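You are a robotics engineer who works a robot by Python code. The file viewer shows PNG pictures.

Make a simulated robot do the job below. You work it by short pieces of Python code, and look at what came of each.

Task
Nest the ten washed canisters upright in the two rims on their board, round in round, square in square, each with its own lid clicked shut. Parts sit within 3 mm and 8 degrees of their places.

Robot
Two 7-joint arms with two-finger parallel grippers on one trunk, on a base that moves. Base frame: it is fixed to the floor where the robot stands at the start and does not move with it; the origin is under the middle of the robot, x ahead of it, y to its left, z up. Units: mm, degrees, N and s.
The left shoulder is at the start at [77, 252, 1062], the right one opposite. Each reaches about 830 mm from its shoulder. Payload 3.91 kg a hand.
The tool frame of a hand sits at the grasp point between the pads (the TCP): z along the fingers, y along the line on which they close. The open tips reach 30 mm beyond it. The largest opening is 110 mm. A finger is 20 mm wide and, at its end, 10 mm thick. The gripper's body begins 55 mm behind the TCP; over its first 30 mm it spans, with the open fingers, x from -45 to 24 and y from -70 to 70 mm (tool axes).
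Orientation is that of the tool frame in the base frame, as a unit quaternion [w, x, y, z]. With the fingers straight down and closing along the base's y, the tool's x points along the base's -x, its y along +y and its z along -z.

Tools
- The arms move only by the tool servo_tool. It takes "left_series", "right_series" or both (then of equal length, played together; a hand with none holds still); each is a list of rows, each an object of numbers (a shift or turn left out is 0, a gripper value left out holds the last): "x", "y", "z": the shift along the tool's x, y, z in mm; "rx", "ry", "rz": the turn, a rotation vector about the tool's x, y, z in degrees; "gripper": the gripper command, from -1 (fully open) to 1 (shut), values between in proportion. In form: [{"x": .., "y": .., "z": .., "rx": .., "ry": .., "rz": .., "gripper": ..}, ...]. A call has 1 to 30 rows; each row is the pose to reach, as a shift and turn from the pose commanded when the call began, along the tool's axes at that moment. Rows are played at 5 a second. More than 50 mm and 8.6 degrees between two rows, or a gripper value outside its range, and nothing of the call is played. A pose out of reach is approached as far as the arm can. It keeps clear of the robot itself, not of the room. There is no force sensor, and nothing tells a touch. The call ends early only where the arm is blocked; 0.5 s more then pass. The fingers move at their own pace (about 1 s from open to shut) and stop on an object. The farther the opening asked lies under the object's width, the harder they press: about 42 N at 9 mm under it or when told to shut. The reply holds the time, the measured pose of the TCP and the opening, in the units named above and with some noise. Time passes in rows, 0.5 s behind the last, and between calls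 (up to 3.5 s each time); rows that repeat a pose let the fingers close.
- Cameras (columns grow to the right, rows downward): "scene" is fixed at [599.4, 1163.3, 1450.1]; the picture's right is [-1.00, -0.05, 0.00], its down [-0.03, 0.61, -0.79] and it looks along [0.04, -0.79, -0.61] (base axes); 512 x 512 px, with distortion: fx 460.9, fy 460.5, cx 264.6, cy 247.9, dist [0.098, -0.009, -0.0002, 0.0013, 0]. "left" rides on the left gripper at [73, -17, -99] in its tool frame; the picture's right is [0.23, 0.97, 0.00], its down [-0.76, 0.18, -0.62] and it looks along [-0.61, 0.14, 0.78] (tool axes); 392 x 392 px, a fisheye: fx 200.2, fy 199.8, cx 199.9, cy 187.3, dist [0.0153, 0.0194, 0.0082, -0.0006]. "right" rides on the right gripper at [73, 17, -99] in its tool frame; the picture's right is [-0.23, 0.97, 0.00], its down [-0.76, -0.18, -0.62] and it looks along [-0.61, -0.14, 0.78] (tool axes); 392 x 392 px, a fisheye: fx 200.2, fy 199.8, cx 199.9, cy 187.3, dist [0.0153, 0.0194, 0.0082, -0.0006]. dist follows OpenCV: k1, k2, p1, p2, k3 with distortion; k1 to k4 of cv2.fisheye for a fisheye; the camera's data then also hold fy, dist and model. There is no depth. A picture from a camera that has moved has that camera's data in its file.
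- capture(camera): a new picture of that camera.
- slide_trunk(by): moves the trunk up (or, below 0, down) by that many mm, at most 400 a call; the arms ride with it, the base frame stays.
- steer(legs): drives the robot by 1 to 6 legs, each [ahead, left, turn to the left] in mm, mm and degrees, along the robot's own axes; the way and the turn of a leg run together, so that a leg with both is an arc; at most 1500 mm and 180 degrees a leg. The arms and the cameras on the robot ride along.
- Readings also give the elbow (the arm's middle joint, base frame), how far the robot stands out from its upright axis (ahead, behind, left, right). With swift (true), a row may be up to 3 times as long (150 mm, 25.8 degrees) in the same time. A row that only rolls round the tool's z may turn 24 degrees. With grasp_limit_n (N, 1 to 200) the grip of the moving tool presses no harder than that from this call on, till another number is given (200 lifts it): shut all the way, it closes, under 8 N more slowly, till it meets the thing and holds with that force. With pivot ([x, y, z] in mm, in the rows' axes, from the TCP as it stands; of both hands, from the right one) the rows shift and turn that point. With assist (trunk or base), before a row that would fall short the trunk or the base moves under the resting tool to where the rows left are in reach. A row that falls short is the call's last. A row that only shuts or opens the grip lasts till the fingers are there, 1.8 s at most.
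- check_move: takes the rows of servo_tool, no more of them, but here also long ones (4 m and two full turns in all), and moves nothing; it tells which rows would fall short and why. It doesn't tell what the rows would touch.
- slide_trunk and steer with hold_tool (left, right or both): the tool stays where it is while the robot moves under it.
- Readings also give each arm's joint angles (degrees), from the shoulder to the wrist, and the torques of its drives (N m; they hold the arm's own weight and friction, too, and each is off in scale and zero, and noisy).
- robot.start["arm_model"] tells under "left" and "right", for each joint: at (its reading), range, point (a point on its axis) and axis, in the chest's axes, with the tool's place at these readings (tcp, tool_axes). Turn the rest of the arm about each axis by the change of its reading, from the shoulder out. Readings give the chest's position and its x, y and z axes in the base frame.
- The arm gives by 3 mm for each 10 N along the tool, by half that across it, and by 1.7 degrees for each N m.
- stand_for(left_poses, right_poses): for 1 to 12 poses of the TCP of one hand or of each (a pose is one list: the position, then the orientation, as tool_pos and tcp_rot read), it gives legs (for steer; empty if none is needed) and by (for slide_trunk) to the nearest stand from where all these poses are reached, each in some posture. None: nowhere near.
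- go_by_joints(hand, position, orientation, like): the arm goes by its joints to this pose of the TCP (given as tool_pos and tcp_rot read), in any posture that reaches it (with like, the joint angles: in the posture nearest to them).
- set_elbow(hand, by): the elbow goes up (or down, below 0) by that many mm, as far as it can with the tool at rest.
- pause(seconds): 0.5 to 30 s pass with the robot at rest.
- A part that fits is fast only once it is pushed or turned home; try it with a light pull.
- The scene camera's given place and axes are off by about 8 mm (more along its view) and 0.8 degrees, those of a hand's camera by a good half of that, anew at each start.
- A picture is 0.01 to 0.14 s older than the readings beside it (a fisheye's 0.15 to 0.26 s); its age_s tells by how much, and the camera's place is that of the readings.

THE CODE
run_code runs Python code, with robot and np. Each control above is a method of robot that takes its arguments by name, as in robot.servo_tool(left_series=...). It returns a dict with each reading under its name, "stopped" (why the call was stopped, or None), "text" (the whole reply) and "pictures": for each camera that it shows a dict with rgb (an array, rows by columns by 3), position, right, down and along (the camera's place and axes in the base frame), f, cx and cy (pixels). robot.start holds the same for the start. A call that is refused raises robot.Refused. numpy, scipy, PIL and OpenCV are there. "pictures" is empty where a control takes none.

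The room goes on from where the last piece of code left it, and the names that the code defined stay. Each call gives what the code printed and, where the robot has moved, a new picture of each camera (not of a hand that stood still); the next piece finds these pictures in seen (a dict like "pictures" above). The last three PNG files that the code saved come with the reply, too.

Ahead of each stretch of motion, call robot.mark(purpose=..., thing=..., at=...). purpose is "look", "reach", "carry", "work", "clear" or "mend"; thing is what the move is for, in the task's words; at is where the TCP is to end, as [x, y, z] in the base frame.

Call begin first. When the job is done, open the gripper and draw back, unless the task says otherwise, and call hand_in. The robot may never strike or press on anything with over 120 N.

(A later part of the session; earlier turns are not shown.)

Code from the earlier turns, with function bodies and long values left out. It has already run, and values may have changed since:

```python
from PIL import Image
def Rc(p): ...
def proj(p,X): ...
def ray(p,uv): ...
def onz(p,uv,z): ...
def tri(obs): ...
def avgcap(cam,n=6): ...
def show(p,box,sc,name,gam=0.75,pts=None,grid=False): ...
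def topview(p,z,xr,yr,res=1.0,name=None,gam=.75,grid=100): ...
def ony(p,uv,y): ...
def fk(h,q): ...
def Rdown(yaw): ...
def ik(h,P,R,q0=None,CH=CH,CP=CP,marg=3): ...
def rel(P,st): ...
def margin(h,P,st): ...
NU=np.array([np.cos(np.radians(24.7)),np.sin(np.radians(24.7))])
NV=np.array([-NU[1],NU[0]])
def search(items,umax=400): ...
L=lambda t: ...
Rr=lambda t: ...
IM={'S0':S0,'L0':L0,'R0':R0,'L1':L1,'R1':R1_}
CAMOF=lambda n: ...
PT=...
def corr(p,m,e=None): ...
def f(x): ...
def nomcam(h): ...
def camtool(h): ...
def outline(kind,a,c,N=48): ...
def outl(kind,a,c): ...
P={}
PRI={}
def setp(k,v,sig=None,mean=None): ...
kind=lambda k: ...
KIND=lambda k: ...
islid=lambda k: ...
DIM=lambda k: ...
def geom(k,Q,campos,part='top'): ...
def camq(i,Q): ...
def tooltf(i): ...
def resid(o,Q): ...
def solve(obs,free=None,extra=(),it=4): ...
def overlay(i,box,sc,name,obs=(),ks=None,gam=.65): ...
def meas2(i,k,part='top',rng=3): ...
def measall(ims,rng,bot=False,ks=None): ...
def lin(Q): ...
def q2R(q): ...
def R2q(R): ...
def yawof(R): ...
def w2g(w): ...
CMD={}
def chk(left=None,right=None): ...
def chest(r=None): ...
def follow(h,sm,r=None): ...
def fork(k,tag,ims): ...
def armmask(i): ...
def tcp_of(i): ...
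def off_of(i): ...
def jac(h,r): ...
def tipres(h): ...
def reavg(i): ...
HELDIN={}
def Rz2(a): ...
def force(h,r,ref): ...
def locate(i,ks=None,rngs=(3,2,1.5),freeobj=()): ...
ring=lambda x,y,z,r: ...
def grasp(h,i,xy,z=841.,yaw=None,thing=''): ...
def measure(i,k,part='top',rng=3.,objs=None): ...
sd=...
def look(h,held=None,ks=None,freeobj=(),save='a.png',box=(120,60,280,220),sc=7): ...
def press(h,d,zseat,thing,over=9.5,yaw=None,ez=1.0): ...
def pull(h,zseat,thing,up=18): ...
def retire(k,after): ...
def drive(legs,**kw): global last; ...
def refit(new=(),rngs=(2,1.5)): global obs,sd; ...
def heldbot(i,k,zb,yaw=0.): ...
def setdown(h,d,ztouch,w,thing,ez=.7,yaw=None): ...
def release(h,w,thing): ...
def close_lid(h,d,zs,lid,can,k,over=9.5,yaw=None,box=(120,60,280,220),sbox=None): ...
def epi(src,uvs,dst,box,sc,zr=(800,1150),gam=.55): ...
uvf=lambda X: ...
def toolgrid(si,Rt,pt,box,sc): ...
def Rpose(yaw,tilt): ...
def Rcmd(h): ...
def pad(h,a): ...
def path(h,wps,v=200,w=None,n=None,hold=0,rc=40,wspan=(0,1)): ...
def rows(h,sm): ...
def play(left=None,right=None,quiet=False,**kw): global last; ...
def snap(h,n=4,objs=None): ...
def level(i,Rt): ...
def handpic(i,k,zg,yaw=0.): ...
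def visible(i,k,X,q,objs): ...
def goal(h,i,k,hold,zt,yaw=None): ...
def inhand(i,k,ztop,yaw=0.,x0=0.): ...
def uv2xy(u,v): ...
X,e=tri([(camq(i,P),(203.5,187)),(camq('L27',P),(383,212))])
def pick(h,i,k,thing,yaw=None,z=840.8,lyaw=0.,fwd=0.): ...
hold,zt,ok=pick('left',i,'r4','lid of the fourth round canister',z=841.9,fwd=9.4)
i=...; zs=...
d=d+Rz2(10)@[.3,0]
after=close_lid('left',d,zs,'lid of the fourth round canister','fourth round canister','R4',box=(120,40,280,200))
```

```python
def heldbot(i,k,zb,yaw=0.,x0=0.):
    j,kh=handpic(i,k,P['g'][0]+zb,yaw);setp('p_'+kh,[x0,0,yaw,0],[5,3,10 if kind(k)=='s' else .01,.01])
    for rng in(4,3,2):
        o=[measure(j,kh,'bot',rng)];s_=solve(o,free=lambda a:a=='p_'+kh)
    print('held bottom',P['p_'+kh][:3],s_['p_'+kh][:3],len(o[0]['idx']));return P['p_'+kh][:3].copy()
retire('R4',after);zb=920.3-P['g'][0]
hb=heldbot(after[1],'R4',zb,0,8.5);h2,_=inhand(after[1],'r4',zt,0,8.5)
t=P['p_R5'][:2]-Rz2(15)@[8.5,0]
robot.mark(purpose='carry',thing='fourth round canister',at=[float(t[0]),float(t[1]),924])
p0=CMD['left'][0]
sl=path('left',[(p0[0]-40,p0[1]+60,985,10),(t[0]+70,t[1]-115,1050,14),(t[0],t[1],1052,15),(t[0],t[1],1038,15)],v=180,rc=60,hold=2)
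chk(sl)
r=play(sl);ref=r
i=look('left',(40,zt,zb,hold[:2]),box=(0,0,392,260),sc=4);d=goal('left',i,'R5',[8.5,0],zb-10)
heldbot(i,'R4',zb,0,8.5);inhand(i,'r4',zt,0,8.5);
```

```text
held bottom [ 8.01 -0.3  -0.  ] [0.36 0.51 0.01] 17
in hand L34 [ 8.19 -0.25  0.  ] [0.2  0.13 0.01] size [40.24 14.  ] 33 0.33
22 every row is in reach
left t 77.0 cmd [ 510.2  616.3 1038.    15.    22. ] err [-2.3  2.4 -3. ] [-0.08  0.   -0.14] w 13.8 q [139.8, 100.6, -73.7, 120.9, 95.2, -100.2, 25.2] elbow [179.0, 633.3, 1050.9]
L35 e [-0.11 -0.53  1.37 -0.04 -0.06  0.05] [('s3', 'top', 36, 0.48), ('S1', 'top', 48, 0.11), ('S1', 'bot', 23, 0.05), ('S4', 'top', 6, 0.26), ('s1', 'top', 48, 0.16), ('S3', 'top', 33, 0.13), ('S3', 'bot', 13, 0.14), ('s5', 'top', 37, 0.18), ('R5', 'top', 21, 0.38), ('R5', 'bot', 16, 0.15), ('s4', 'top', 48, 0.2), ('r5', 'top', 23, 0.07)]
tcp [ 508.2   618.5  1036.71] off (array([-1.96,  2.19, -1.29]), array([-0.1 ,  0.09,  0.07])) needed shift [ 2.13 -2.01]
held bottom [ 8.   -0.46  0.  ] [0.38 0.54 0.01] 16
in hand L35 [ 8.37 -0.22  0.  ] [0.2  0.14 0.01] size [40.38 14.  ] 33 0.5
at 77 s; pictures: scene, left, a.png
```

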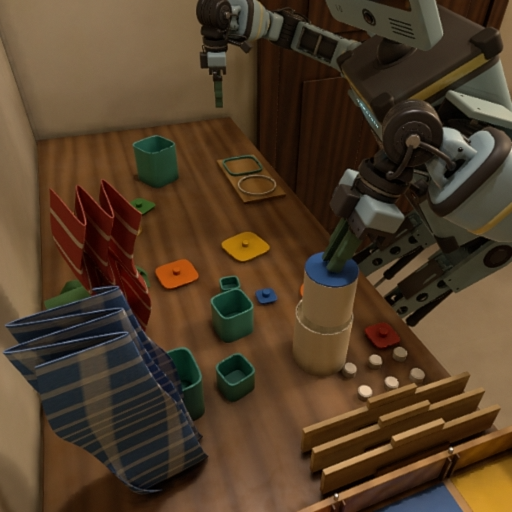

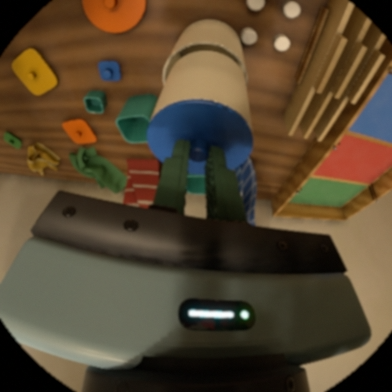

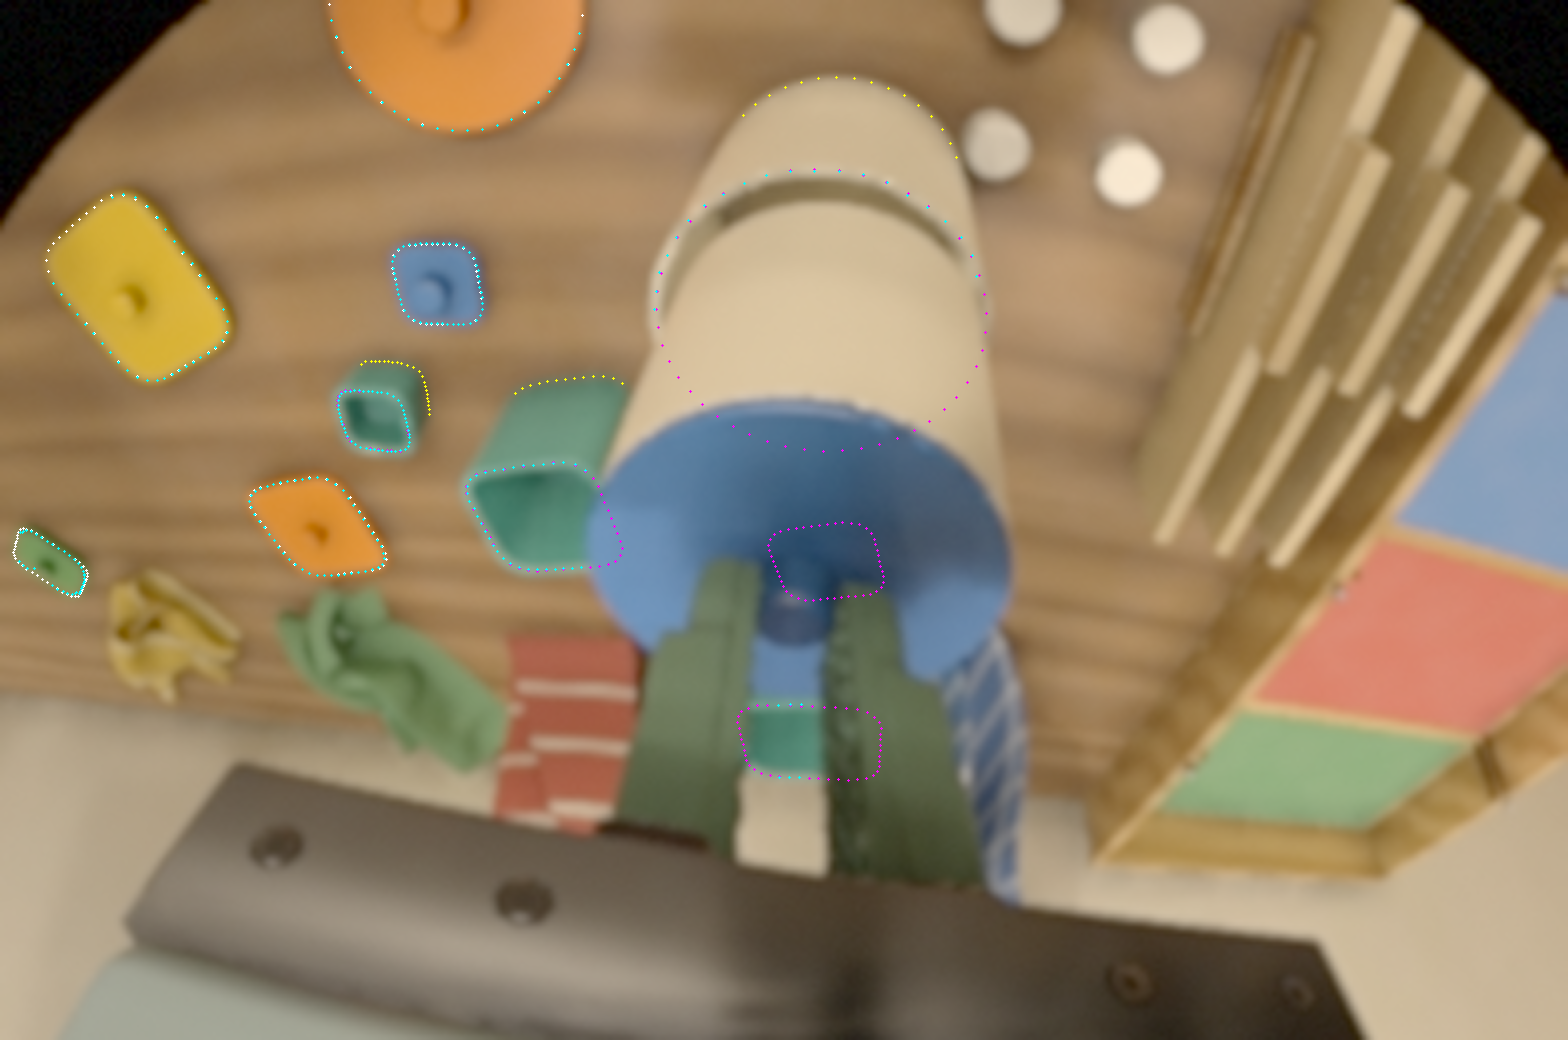

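```python
hold=np.array([8.2,-.3,0]);d=goal('left',i,'R5',hold,zb-10)
p0=CMD['left'][0];t=p0[:2]+.85*d
sl=path('left',[(t[0],t[1],1031,15),(t[0],t[1],931,15)],v=100,hold=2,rc=4)
r=play(sl);print('F',force('left',r,ref));ref=r
i=look('left',(40,zt,zb,hold[:2]),box=(100,20,300,240),sc=5.5);d=goal('left',i,'R5',hold,70)
```

```text
tcp [ 508.2   618.5  1036.71] off (array([-1.96,  2.19, -1.29]), array([-0.1 ,  0.09,  0.07])) needed shift [ 2.34 -1.64]
left t 79.1 cmd [512.1 614.9 931.   15.   22. ] err [-1.3 -0.2 -4.2] [-0.08  0.   -0.14] w 13.8 q [133.5, 108.0, -89.2, 128.0, 85.1, -81.1, 25.2] elbow [139.8, 620.9, 1045.1]
F [ 6.98  1.46 -2.76]
L36 e [-0.08  0.33  0.86  0.   -0.04  0.04] [('S1', 'top', 48, 0.1), ('S1', 'bot', 23, 0.06), ('s1', 'top', 48, 0.21), ('S3', 'top', 25, 0.25), ('S3', 'bot', 10, 0.17), ('s5', 'top', 21, 0.19), ('R5', 'top', 26, 0.63), ('R5', 'bot', 16, 0.08), ('s4', 'top', 32, 0.31), ('r5', 'top', 25, 0.18)]
tcp [510.2  615.59 928.2 ] off (array([-1.94,  0.67, -2.8 ]), array([-0.11,  0.09,  0.08])) needed shift [0.27 1.21]
at 79 s; pictures: scene, left, a.png
```

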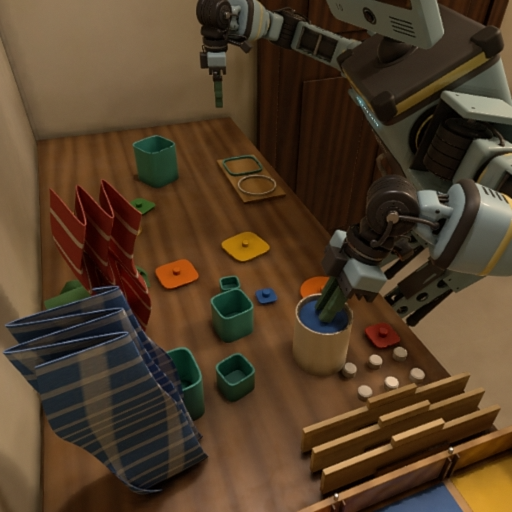

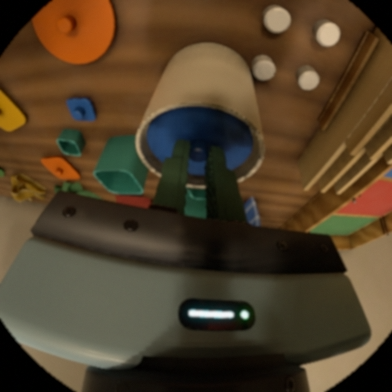

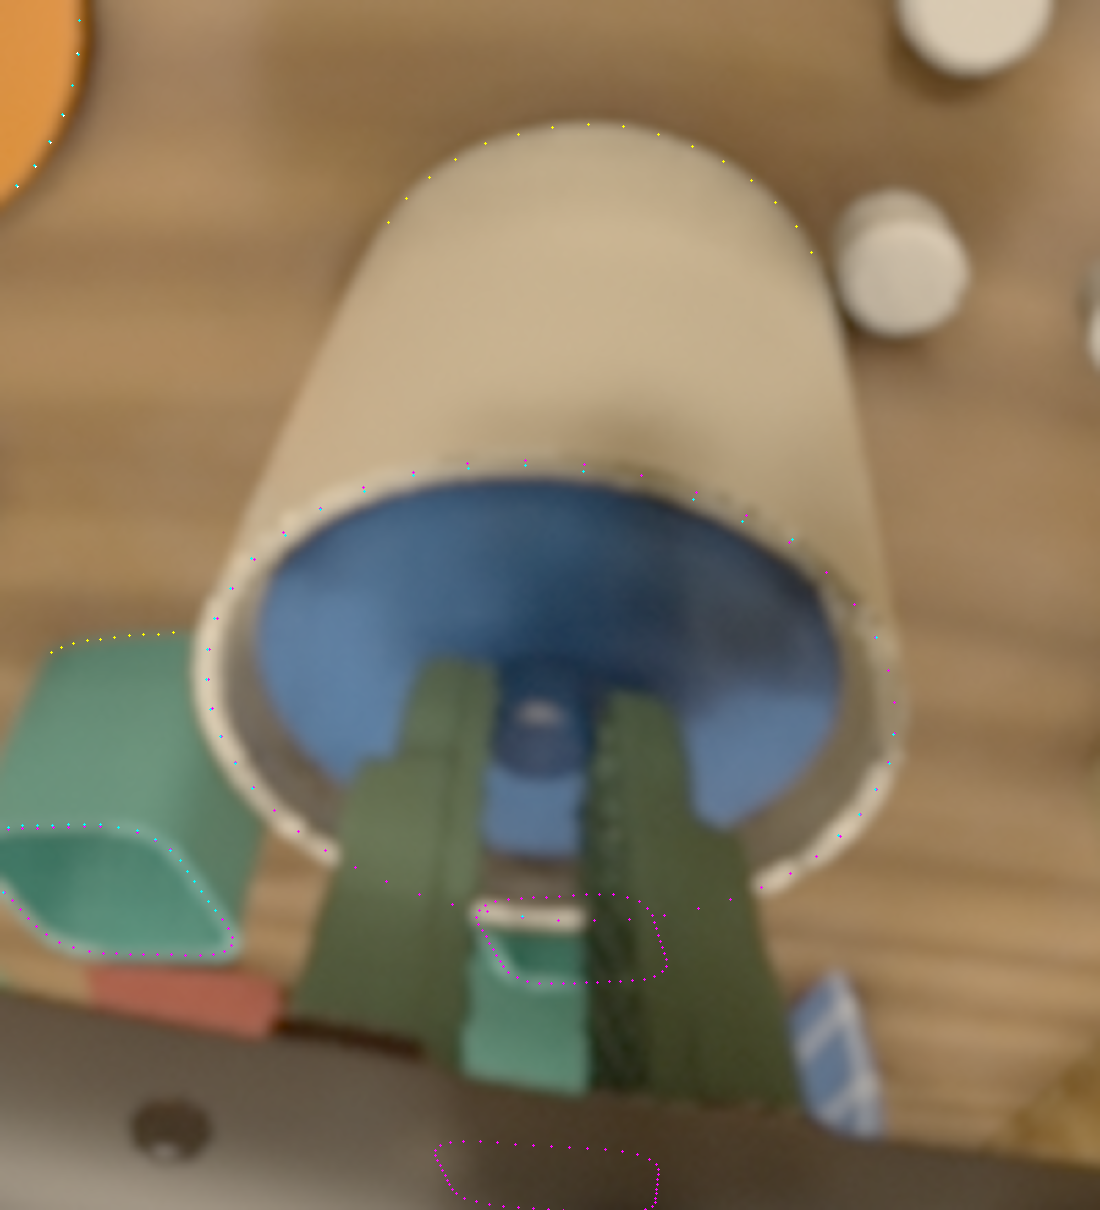

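```python
z,F=setdown('left',d,924,24,'fourth round canister',ez=-3.0)
i=look('left',(40,zt,zb,hold[:2]),save='b.png',box=(100,20,300,240),sc=4);d=goal('left',i,'R5',hold,70)
if z<926 and F[2]>1 and np.linalg.norm(d)<1.3:
    release('left',24,'fourth round canister')
    p0=CMD['left'][0];x,y=P['p_r5'][:2]
    robot.mark(purpose='reach',thing='lid of the largest round canister',at=[float(x),float(y),841])
    sl=path('left',[(p0[0]-6,p0[1]-2,972,15,20),(x,y,965,10,0),(x,y,876,10,0)],v=190,hold=2,rc=35,w=30,wspan=(.3,.7))
    chk(sl)
    r=play(sl);ref=r
    i=look('left',freeobj=['r5'],box=(0,0,392,260),sc=4);print(P['p_r5'],off_of(i))
```

```text
left t 80.1 cmd [512.4 616.1 925.5  15.   22. ] err [-0.8 -0.8 -0.7] [-0.07 -0.22 -0.04] w 13.8 q [133.1, 108.2, -89.6, 127.9, 84.7, -80.2, 24.9] elbow [140.3, 621.8, 1045.1]
F [ 0.44 -0.15  3.17] z 924.8 expected 924
L37 e [ 0.01  0.19 -0.52 -0.11 -0.1   0.03] [('S1', 'top', 48, 0.1), ('S1', 'bot', 23, 0.1), ('s1', 'top', 48, 0.22), ('S3', 'top', 27, 0.12), ('S3', 'bot', 10, 0.16), ('s5', 'top', 19, 0.23), ('R5', 'top', 29, 0.5), ('R5', 'bot', 15, 0.06), ('s4', 'top', 41, 0.33), ('r5', 'top', 24, 0.22)]
tcp [511.13 616.89 924.89] off (array([-1.28,  0.76, -0.61]), array([-0.07, -0.09,  0.11])) needed shift [-0.87 -0.14]
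left t 80.7 cmd [512.4 616.1 925.5  15.   22. ] err [-1.5  0.3 -1.2] [-0.07 -0.22 -0.04] w 23.7 q [133.0, 108.3, -89.7, 128.0, 84.6, -80.0, 24.9] elbow [140.2, 621.1, 1045.8]
12 every row is in reach
left t 83.2 cmd [506.  463.5 876.   10.    0. ] err [-0.7  0.8 -3.7] [-0.36  0.2   0.44] w 29.9 q [118.3, 87.4, -84.4, 139.3, 91.1, -91.0, 52.1] elbow [256.2, 647.2, 1057.2]
L38 e [-0.83  0.27  0.5   0.02 -0.03  0.02] [('s2', 'top', 48, 0.3), ('R5', 'top', 11, 0.18), ('R5', 'bot', 15, 0.16), ('r5', 'top', 34, 0.31)]
[505.35 463.68  -0.    -0.  ] (array([-1.96,  1.8 , -2.97]), array([-0.16,  0.16,  0.43]))
at 83 s; pictures: scene, left, b.png, a.png
```

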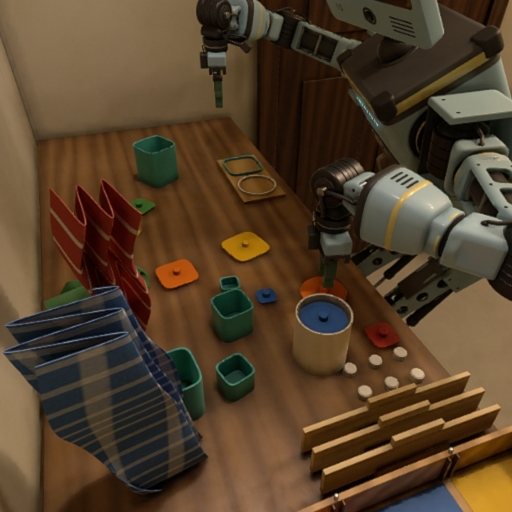

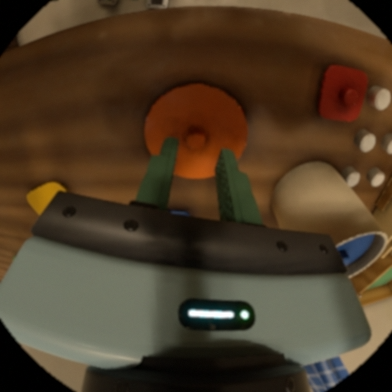

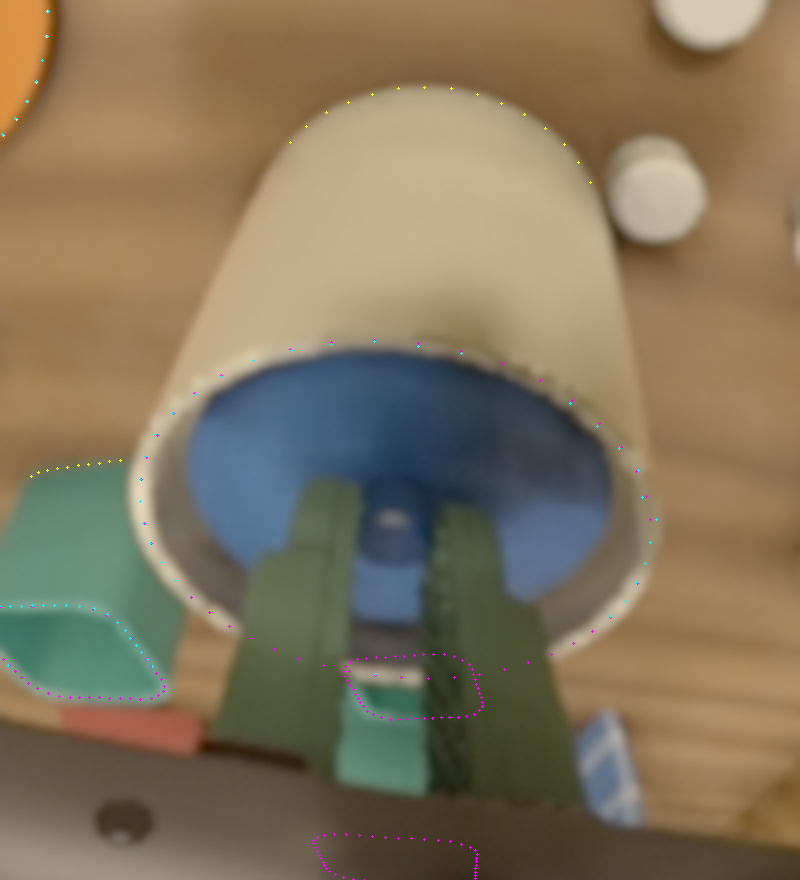

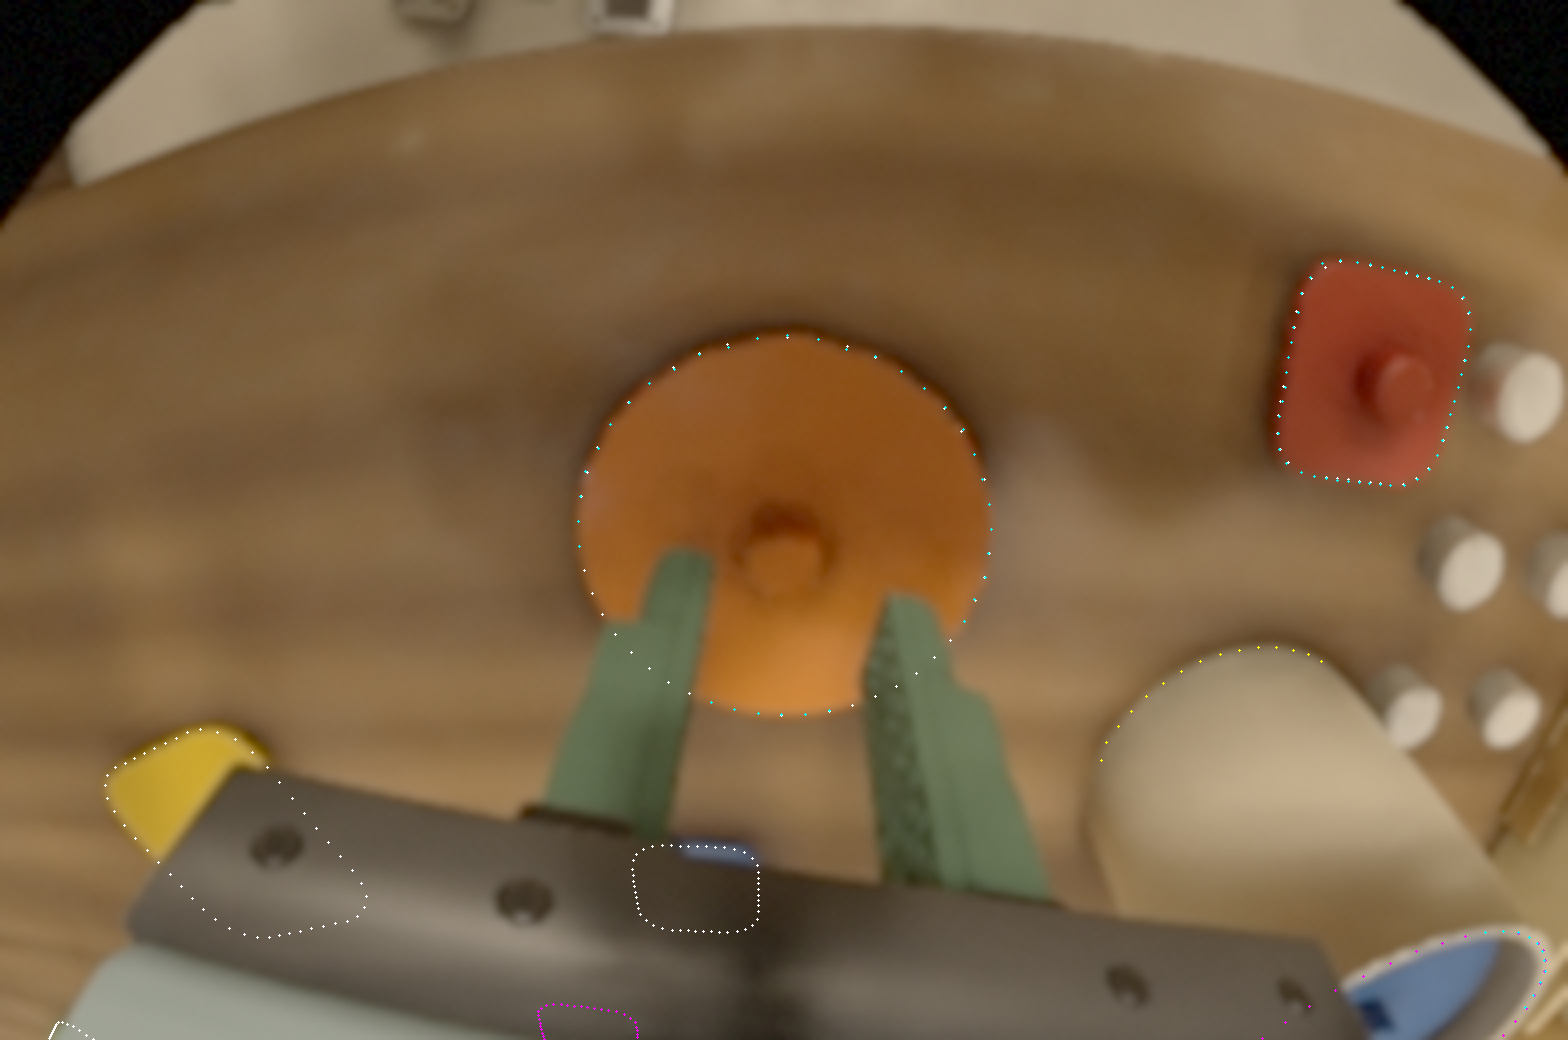

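```python
hold,zt,ok=pick('left',i,'r5','lid of the largest round canister',z=840.5)
if ok:
    p0=CMD['left'][0];t=P['p_R5'][:2]-Rz2(15)@hold[:2]-[-1.4,.8]
    zs=P['g'][0]+103+2.3+zt
    robot.mark(purpose='carry',thing='lid of the largest round canister',at=[float(t[0]),float(t[1]),float(zs)])
    sl=path('left',[(p0[0],p0[1],978,10),(t[0],t[1],980,15),(t[0],t[1],zs+14,15)],v=190,hold=2,rc=35)
    r=play(sl);ref=r
    i=look('left',(47,zt,zt+8,hold[:2]),box=(0,0,392,260),sc=4);d=goal('left',i,'R5',hold,zt+5)
```

```text
left t 84.6 cmd [507.3 461.9 843.5  10.    0. ] err [-0.3  0.6 -0.3] [-0.12  0.1  -0.13] w 14.3 q [114.2, 86.5, -86.9, 138.9, 86.0, -87.0, 52.2] elbow [262.5, 646.5, 1050.9]
F [ 1.73 -0.22 -0.56]
lid top below TCP 35.86475967161755
in hand L39 [-0.82 -0.09 -0.  ] [0.18 0.13 0.01] size [46.88 16.  ] 32 0.35
left t 87.3 cmd [520.5 618.  954.8  15.    0. ] err [-1.6  1.7 -3.4] [-0.01  0.11 -0.3 ] w 14.3 q [118.7, 93.4, -71.4, 113.2, 96.2, -103.6, 25.2] elbow [218.6, 644.2, 1066.8]
L40 e [-0.32  0.35  0.51 -0.02 -0.07  0.04] [('S1', 'top', 22, 0.13), ('S1', 'bot', 23, 0.11), ('s1', 'top', 48, 0.22), ('s2', 'top', 26, 0.34), ('S3', 'bot', 16, 0.11), ('s5', 'top', 24, 0.18), ('R5', 'bot', 10, 0.24)]
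tcp [517.96 619.61 952.3 ] off (array([-2.58,  1.6 , -2.47]), array([ 0.07,  0.16, -0.14])) needed shift [ 1.29 -0.85]
at 87 s; pictures: scene, left, b.png, a.png
```

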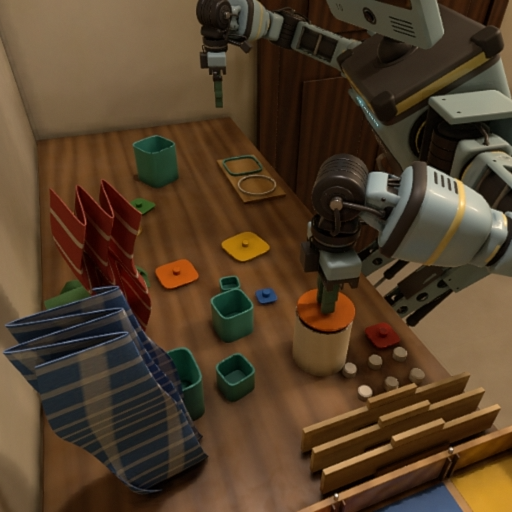

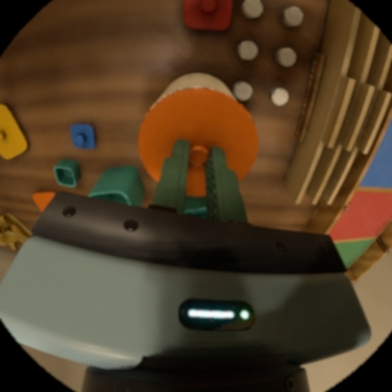

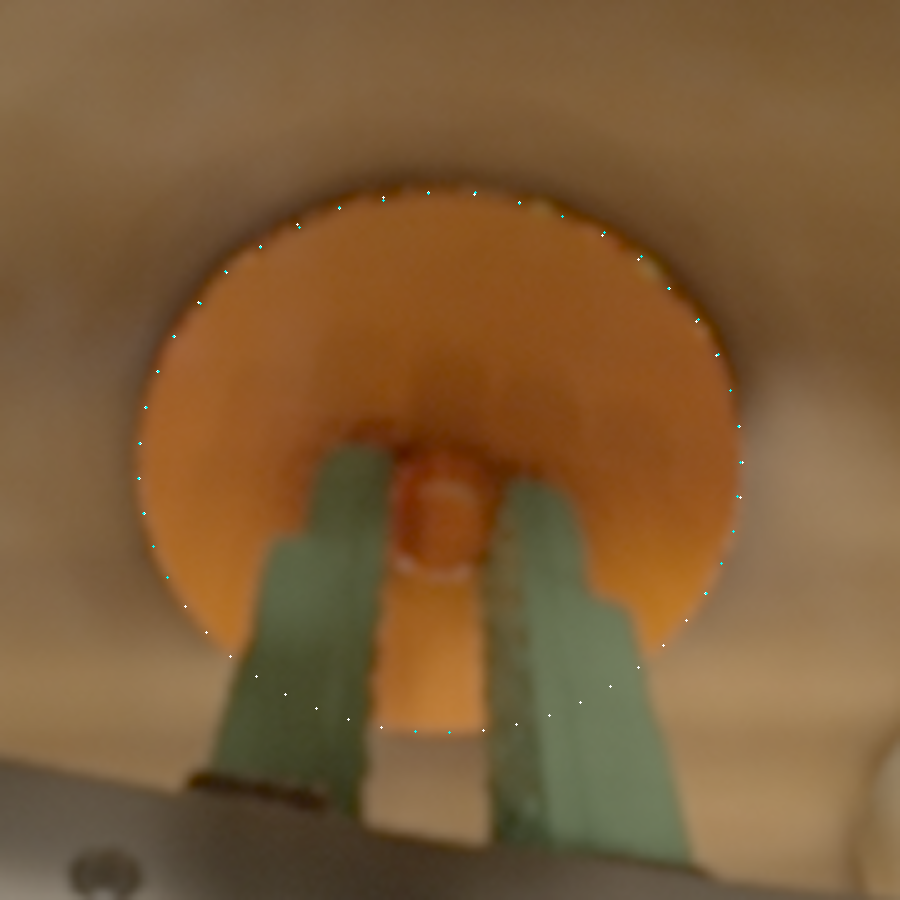

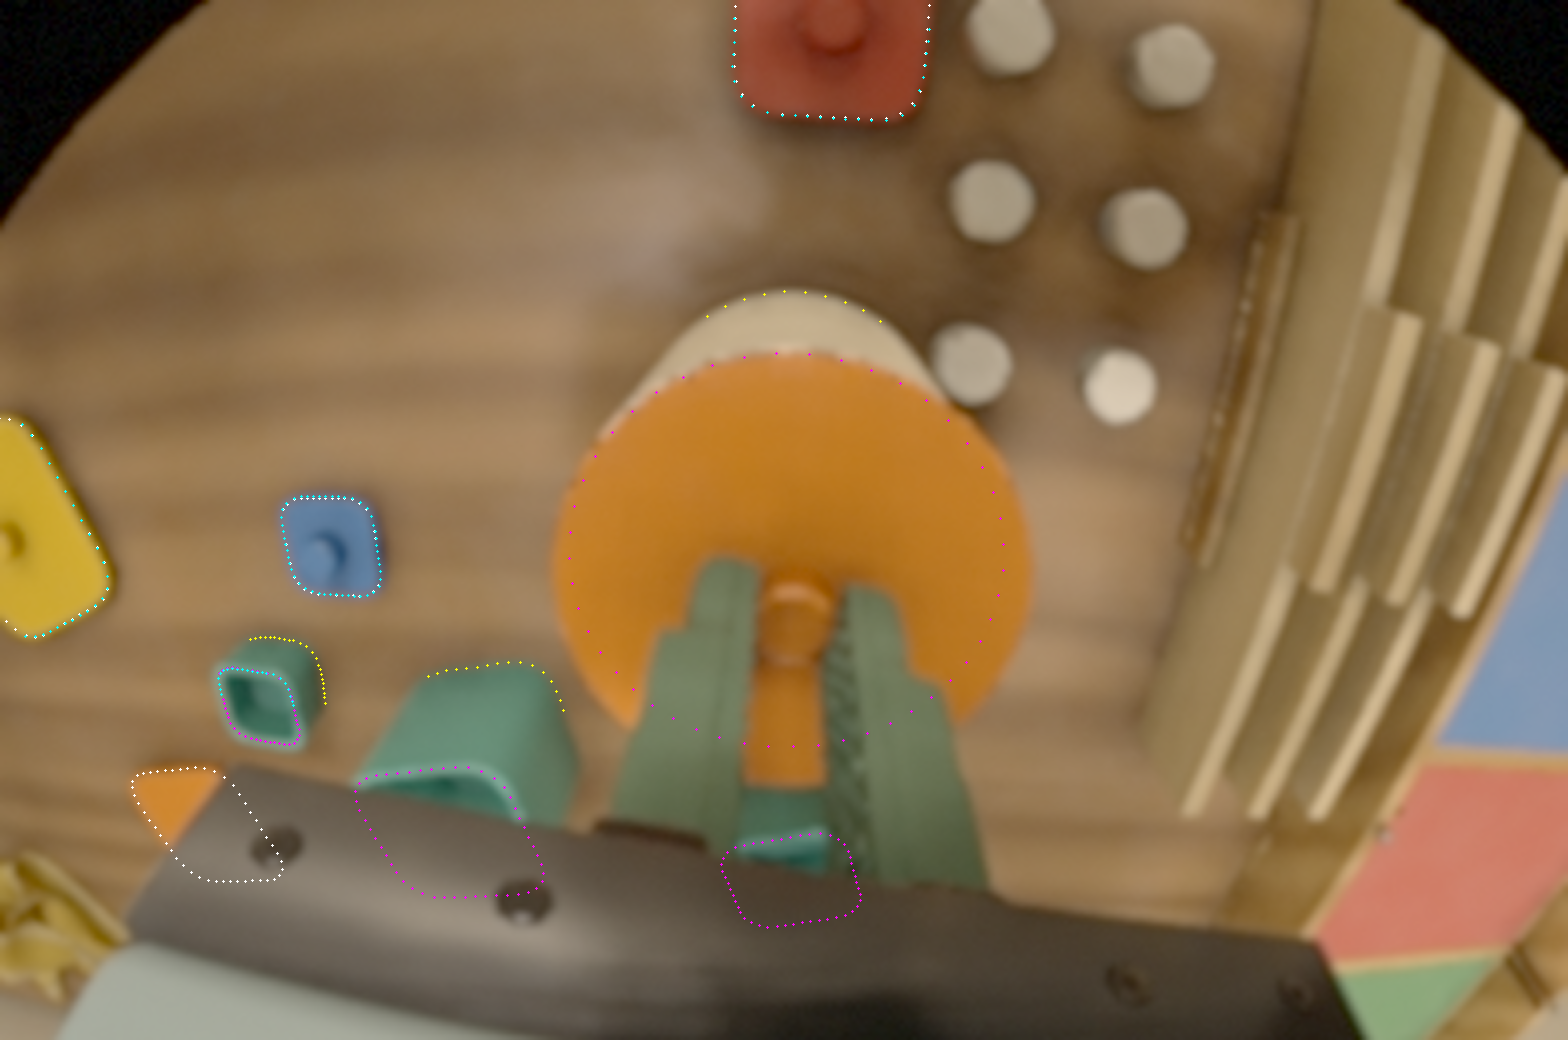

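```python
after=close_lid('left',d,zs,'lid of the largest round canister','largest round canister','R5',box=(120,50,280,210),over=9) if False else None
def close_lid(h,d,zs,lid,can,k,over=9.5,yaw=None,box=(120,60,280,220),ez=1.):
    z,F=press(h,d,zs,lid,over,yaw,ez)
    ip=snap(h);reavg(ip);after=[ip]
    if z<zs+2:
        r=pull(h,zs,can);print('F',force(h,r,ref))
        i=snap(h);reavg(i);after.append(i);ks=snap('scene');after.append(ks)
        a=np.hstack([show(IM[ip],box,4.5,None,.5),show(IM[i],box,4.5,None,.5)]);Image.fromarray(a).save('a.png')
        u,v=proj(camq(ks,P),[[*P['p_'+k][:2],850]])[0].astype(int)
        overlay(ks,(max(u-50,0),v-60,u+50,v+50),8,'b.png',ks=[k])
    else: show(IM[ip],box,7,'a.png',.5)
    return after
after=close_lid('left',d,zs,'lid of the largest round canister','largest round canister','R5',box=(120,50,280,210),ez=-4.5,over=8.5)
```

```text
left t 88.8 cmd [521.8 617.2 932.3  15.    0. ] err [-1.2  1.2  9.6] [ 0.26 -0.2  -0.18] w 14.3 q [117.2, 93.7, -72.0, 113.6, 95.3, -101.3, 25.2] elbow [216.4, 643.8, 1065.1]
F [-0.17  1.08 26.45] z 941.9 expected 940.7674051641025
left t 90.3 cmd [521.8 617.2 958.8  15.    0. ] err [-1.1  0.5 -2.1] [-0.01  0.11 -0.3 ] w 14.3 q [118.1, 92.6, -69.7, 112.9, 96.5, -104.6, 25.8] elbow [223.7, 640.6, 1065.5]
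F [ 0.62 -0.4  -0.86]
at 90 s; pictures: scene, left, a.png, b.png
```

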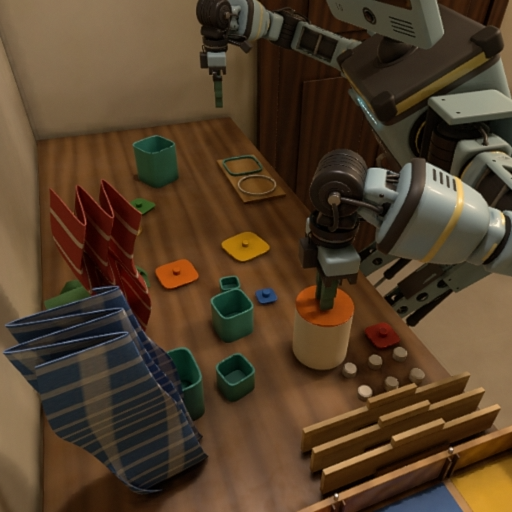

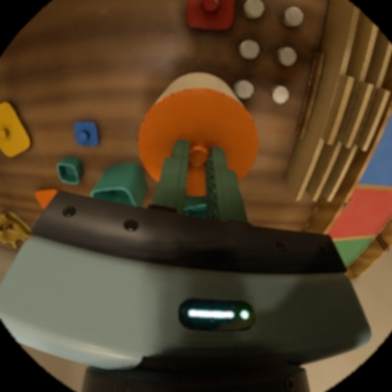

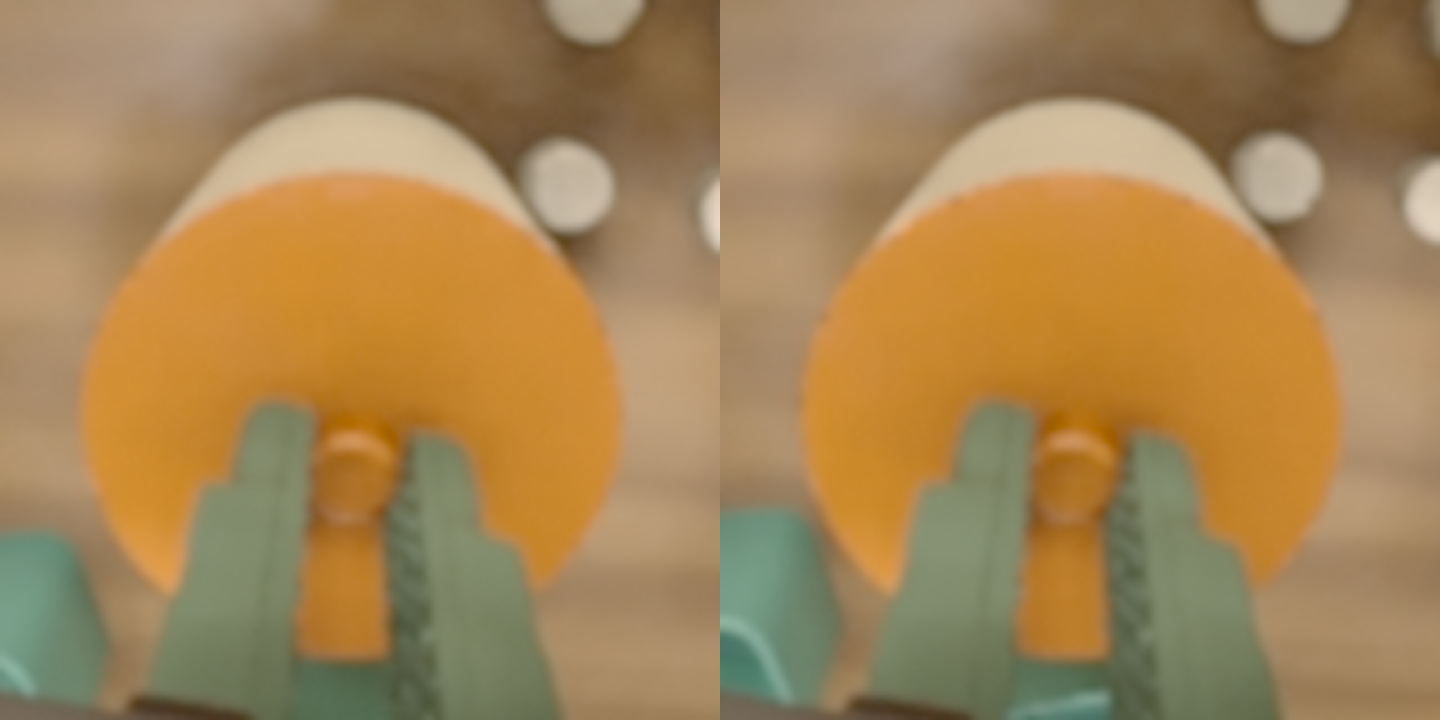

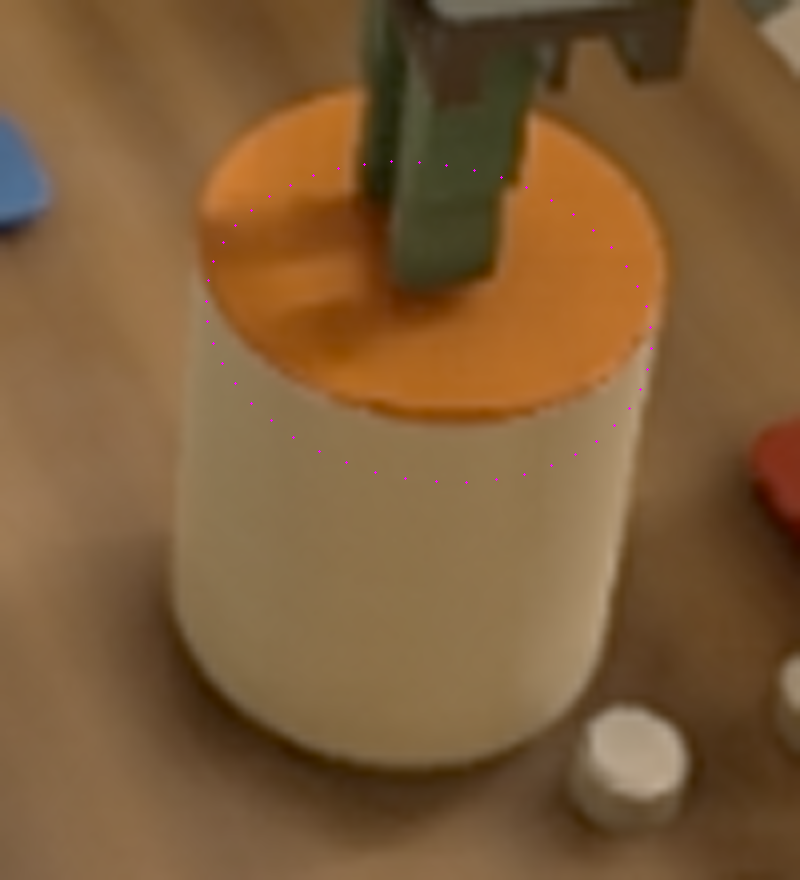

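```python
retire('R5',after);zb=941.5-P['g'][0]
h2,_=inhand(after[1],'r5',zt,0,0)
t=P['p_rimR'][:2]-Rz2(5)@hold[:2]
robot.mark(purpose='carry',thing='largest round canister',at=[float(t[0]),float(t[1]),951])
p0=CMD['left'][0]
sl=path('left',[(p0[0]+8,p0[1]-25,992,14),(t[0],t[1],995,5),(t[0],t[1],974,5)],v=160,rc=45,hold=2)
chk(sl)
r=play(sl);ref=r
i=look('left',(47,zt,zb,hold[:2]),box=(0,0,392,260),sc=4);d=goal('left',i,'rimR',hold,zb)
heldbot(i,'R5',zb,0,0);inhand(i,'r5',zt,0,0)
j=snap('right');reavg(j);ks=snap('scene');overlay(j,(272,0,392,120),8,'b.png',ks=['rimR','rimS']);overlay(ks,(215,120,300,210),10,'c.png',ks=['rimR','rimS'])
```

```text
in hand L42 [-1.16 -0.25 -0.  ] [0.18 0.13 0.01] size [46.71 16.  ] 31 0.35
24 every row is in reach
left t 95.2 cmd [675.  57. 974.   5.   0.] err [-1.4  0.5 -2.3] [-0.23 -0.01  0.16] w 14.3 q [133.7, 2.1, -83.7, 91.6, 101.3, -96.0, 85.6] elbow [594.1, 355.4, 1121.0]
L43 e [ 0.83 -0.21  0.49 -0.01  0.06 -0.11] [('S1', 'top', 48, 0.15), ('S1', 'bot', 23, 0.13), ('s1', 'top', 6, 0.22), ('S3', 'bot', 10, 0.35), ('s5', 'top', 48, 0.23), ('rimS', 'top', 38, 0.29), ('s4', 'top', 19, 0.25)]
tcp [674.04  57.26 972.64] off (array([-0.95,  0.22, -1.36]), array([-0.14,  0.02,  0.1 ])) needed shift [1.01 0.13]
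held bottom [-1.08 -0.75  0.  ] [0.53 1.15 0.01] 10
in hand L43 [-1.16 -0.12 -0.  ] [0.18 0.14 0.01] size [46.73 16.  ] 31 0.49
at 95 s; pictures: scene, left, a.png, b.png, c.png
```

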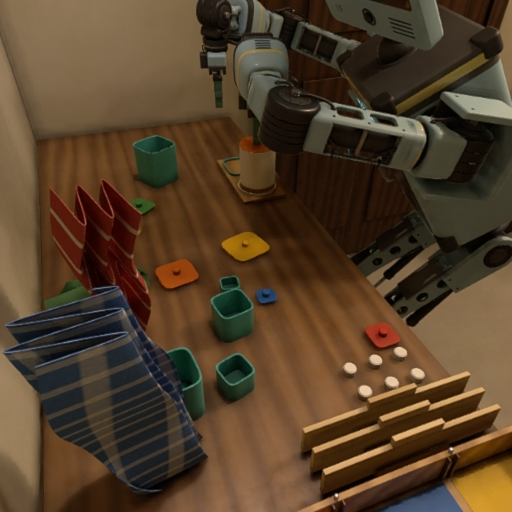

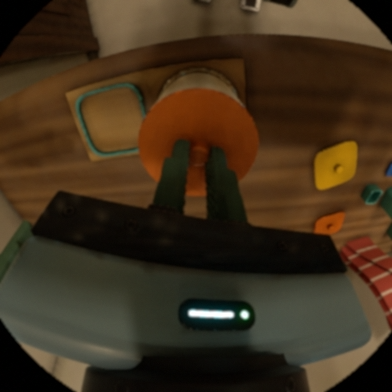

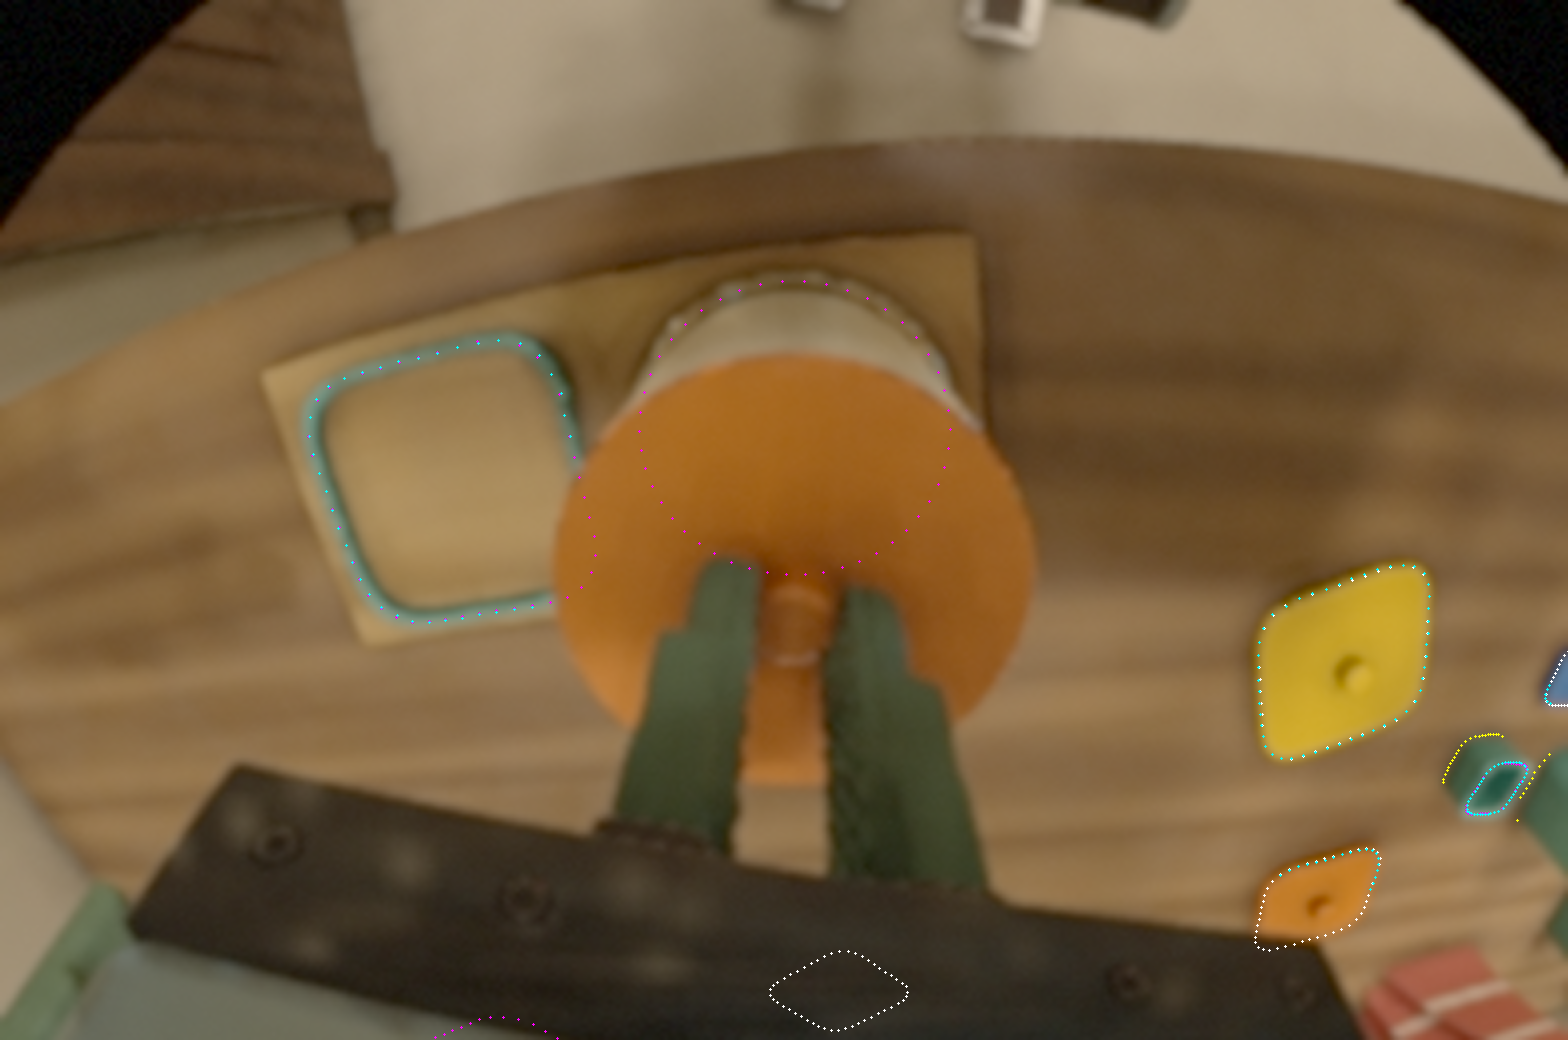

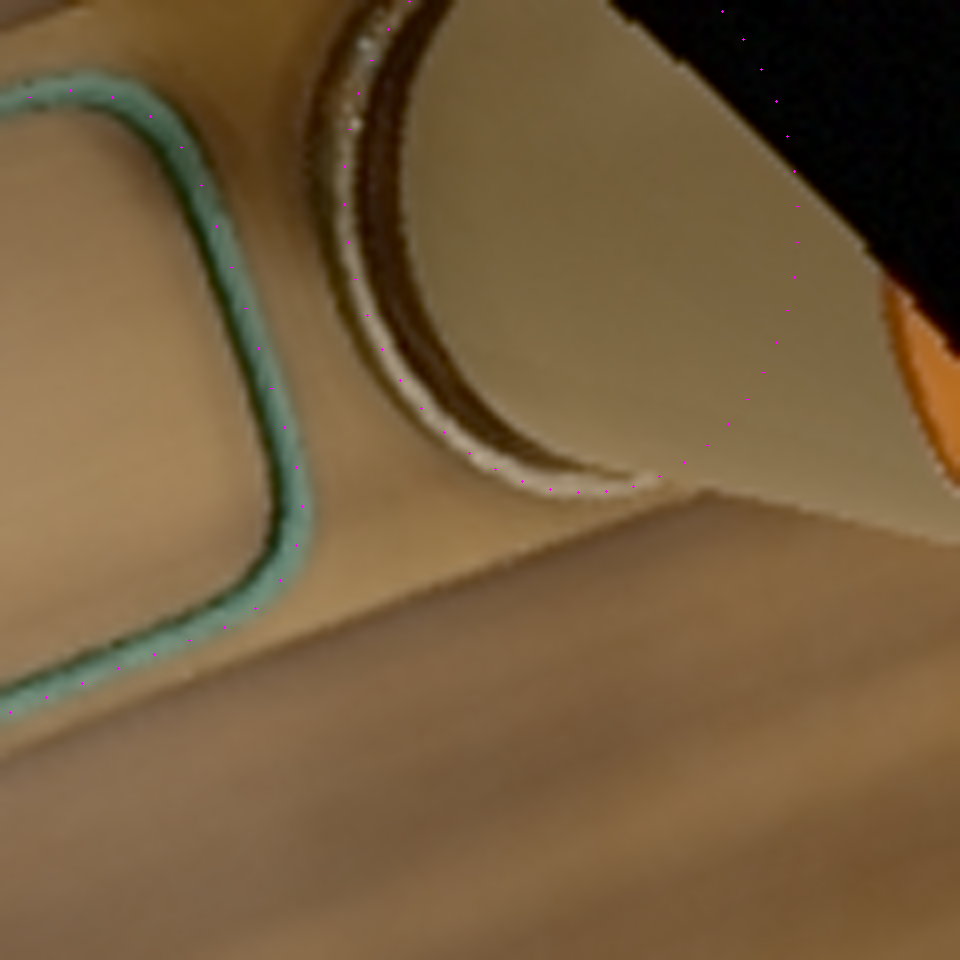

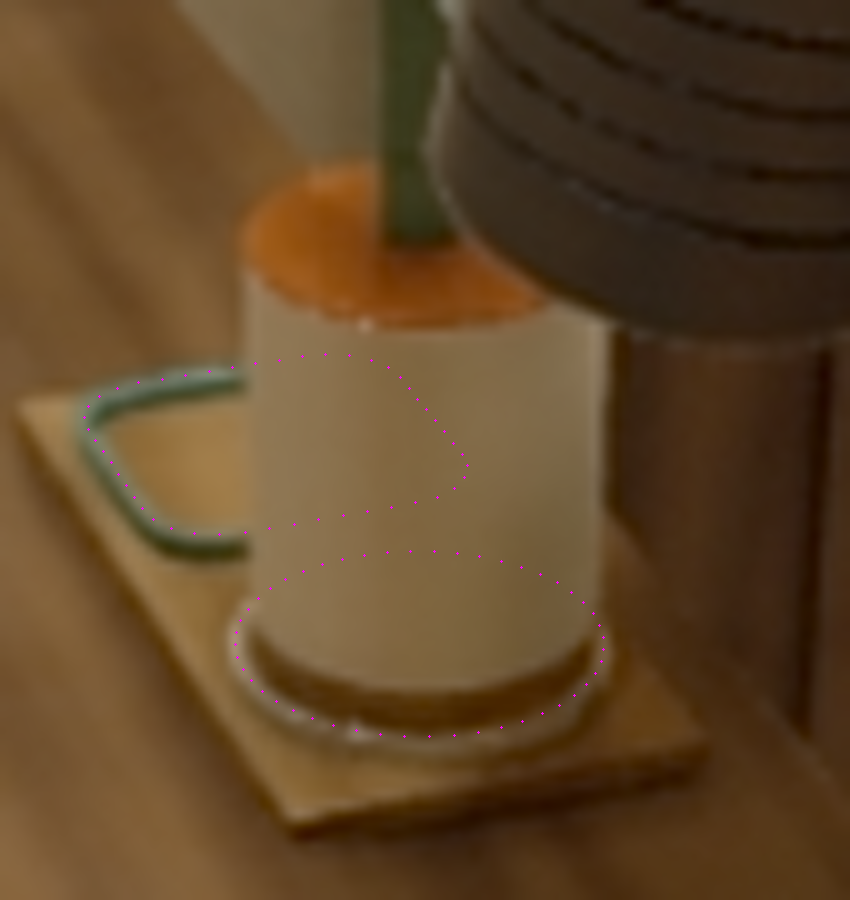

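```python
for kk in('bA','bB','bC','bD'):print(kk,tri([(camq(a,P),PT[a][kk]) for a in PT if kk in PT[a]])[0])
hold=np.array([-1.15,-.2,0]);d=goal('left',i,'rimR',hold,zb)
p0=CMD['left'][0];t=p0[:2]+d
robot.mark(purpose='carry',thing='largest round canister',at=[float(t[0]),float(t[1]),951])
r=play([(np.r_[t,z,5],None) for z in(971,966.5,962,957.5,953.5,950.8,950,950)]);print('F',force('left',r,ref))
i=look('left',(47,zt,zb,hold[:2]),box=(100,40,300,220),sc=6);d=goal('left',i,'rimR',hold,zb)
j=snap('right');reavg(j);ks=snap('scene');overlay(j,(272,0,392,120),8,'b.png',ks=['rimR','rimS']);overlay(ks,(215,120,300,210),10,'c.png',ks=['rimR','rimS'])
```

```text
bA [700.95 138.5  808.97]
bB [593.91  88.36 809.05]
bC [ 700.21 -137.82  809.15]
bD [806.34 -85.7  809.98]
tcp [674.04  57.26 972.64] off (array([-0.95,  0.22, -1.36]), array([-0.14,  0.02,  0.1 ])) needed shift [1.33 0.27]
left t 96.9 cmd [676.3  57.3 950.    5.    0. ] err [-1.4  1.5  2.9] [-0.22 -0.12  0.04] w 14.3 q [131.8, 2.4, -85.0, 92.4, 99.4, -94.7, 85.8] elbow [596.3, 353.8, 1113.1]
F [-0.12  0.47 10.86]
L44 e [ 0.89 -0.09  0.77  0.01 -0.02  0.01] [('rimR', 'top', 12, 0.68), ('S1', 'top', 48, 0.17), ('S1', 'bot', 23, 0.09), ('S3', 'bot', 6, 0.42), ('s5', 'top', 48, 0.16), ('rimS', 'top', 40, 0.36), ('s4', 'top', 12, 0.28)]
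tcp [675.24  58.35 954.  ] off (array([-1.09,  1.03,  4.  ]), array([-0.15, -0.1 ,  0.11])) needed shift [-0.17 -0.79]
at 97 s; pictures: scene, left, a.png, b.png, c.png
```

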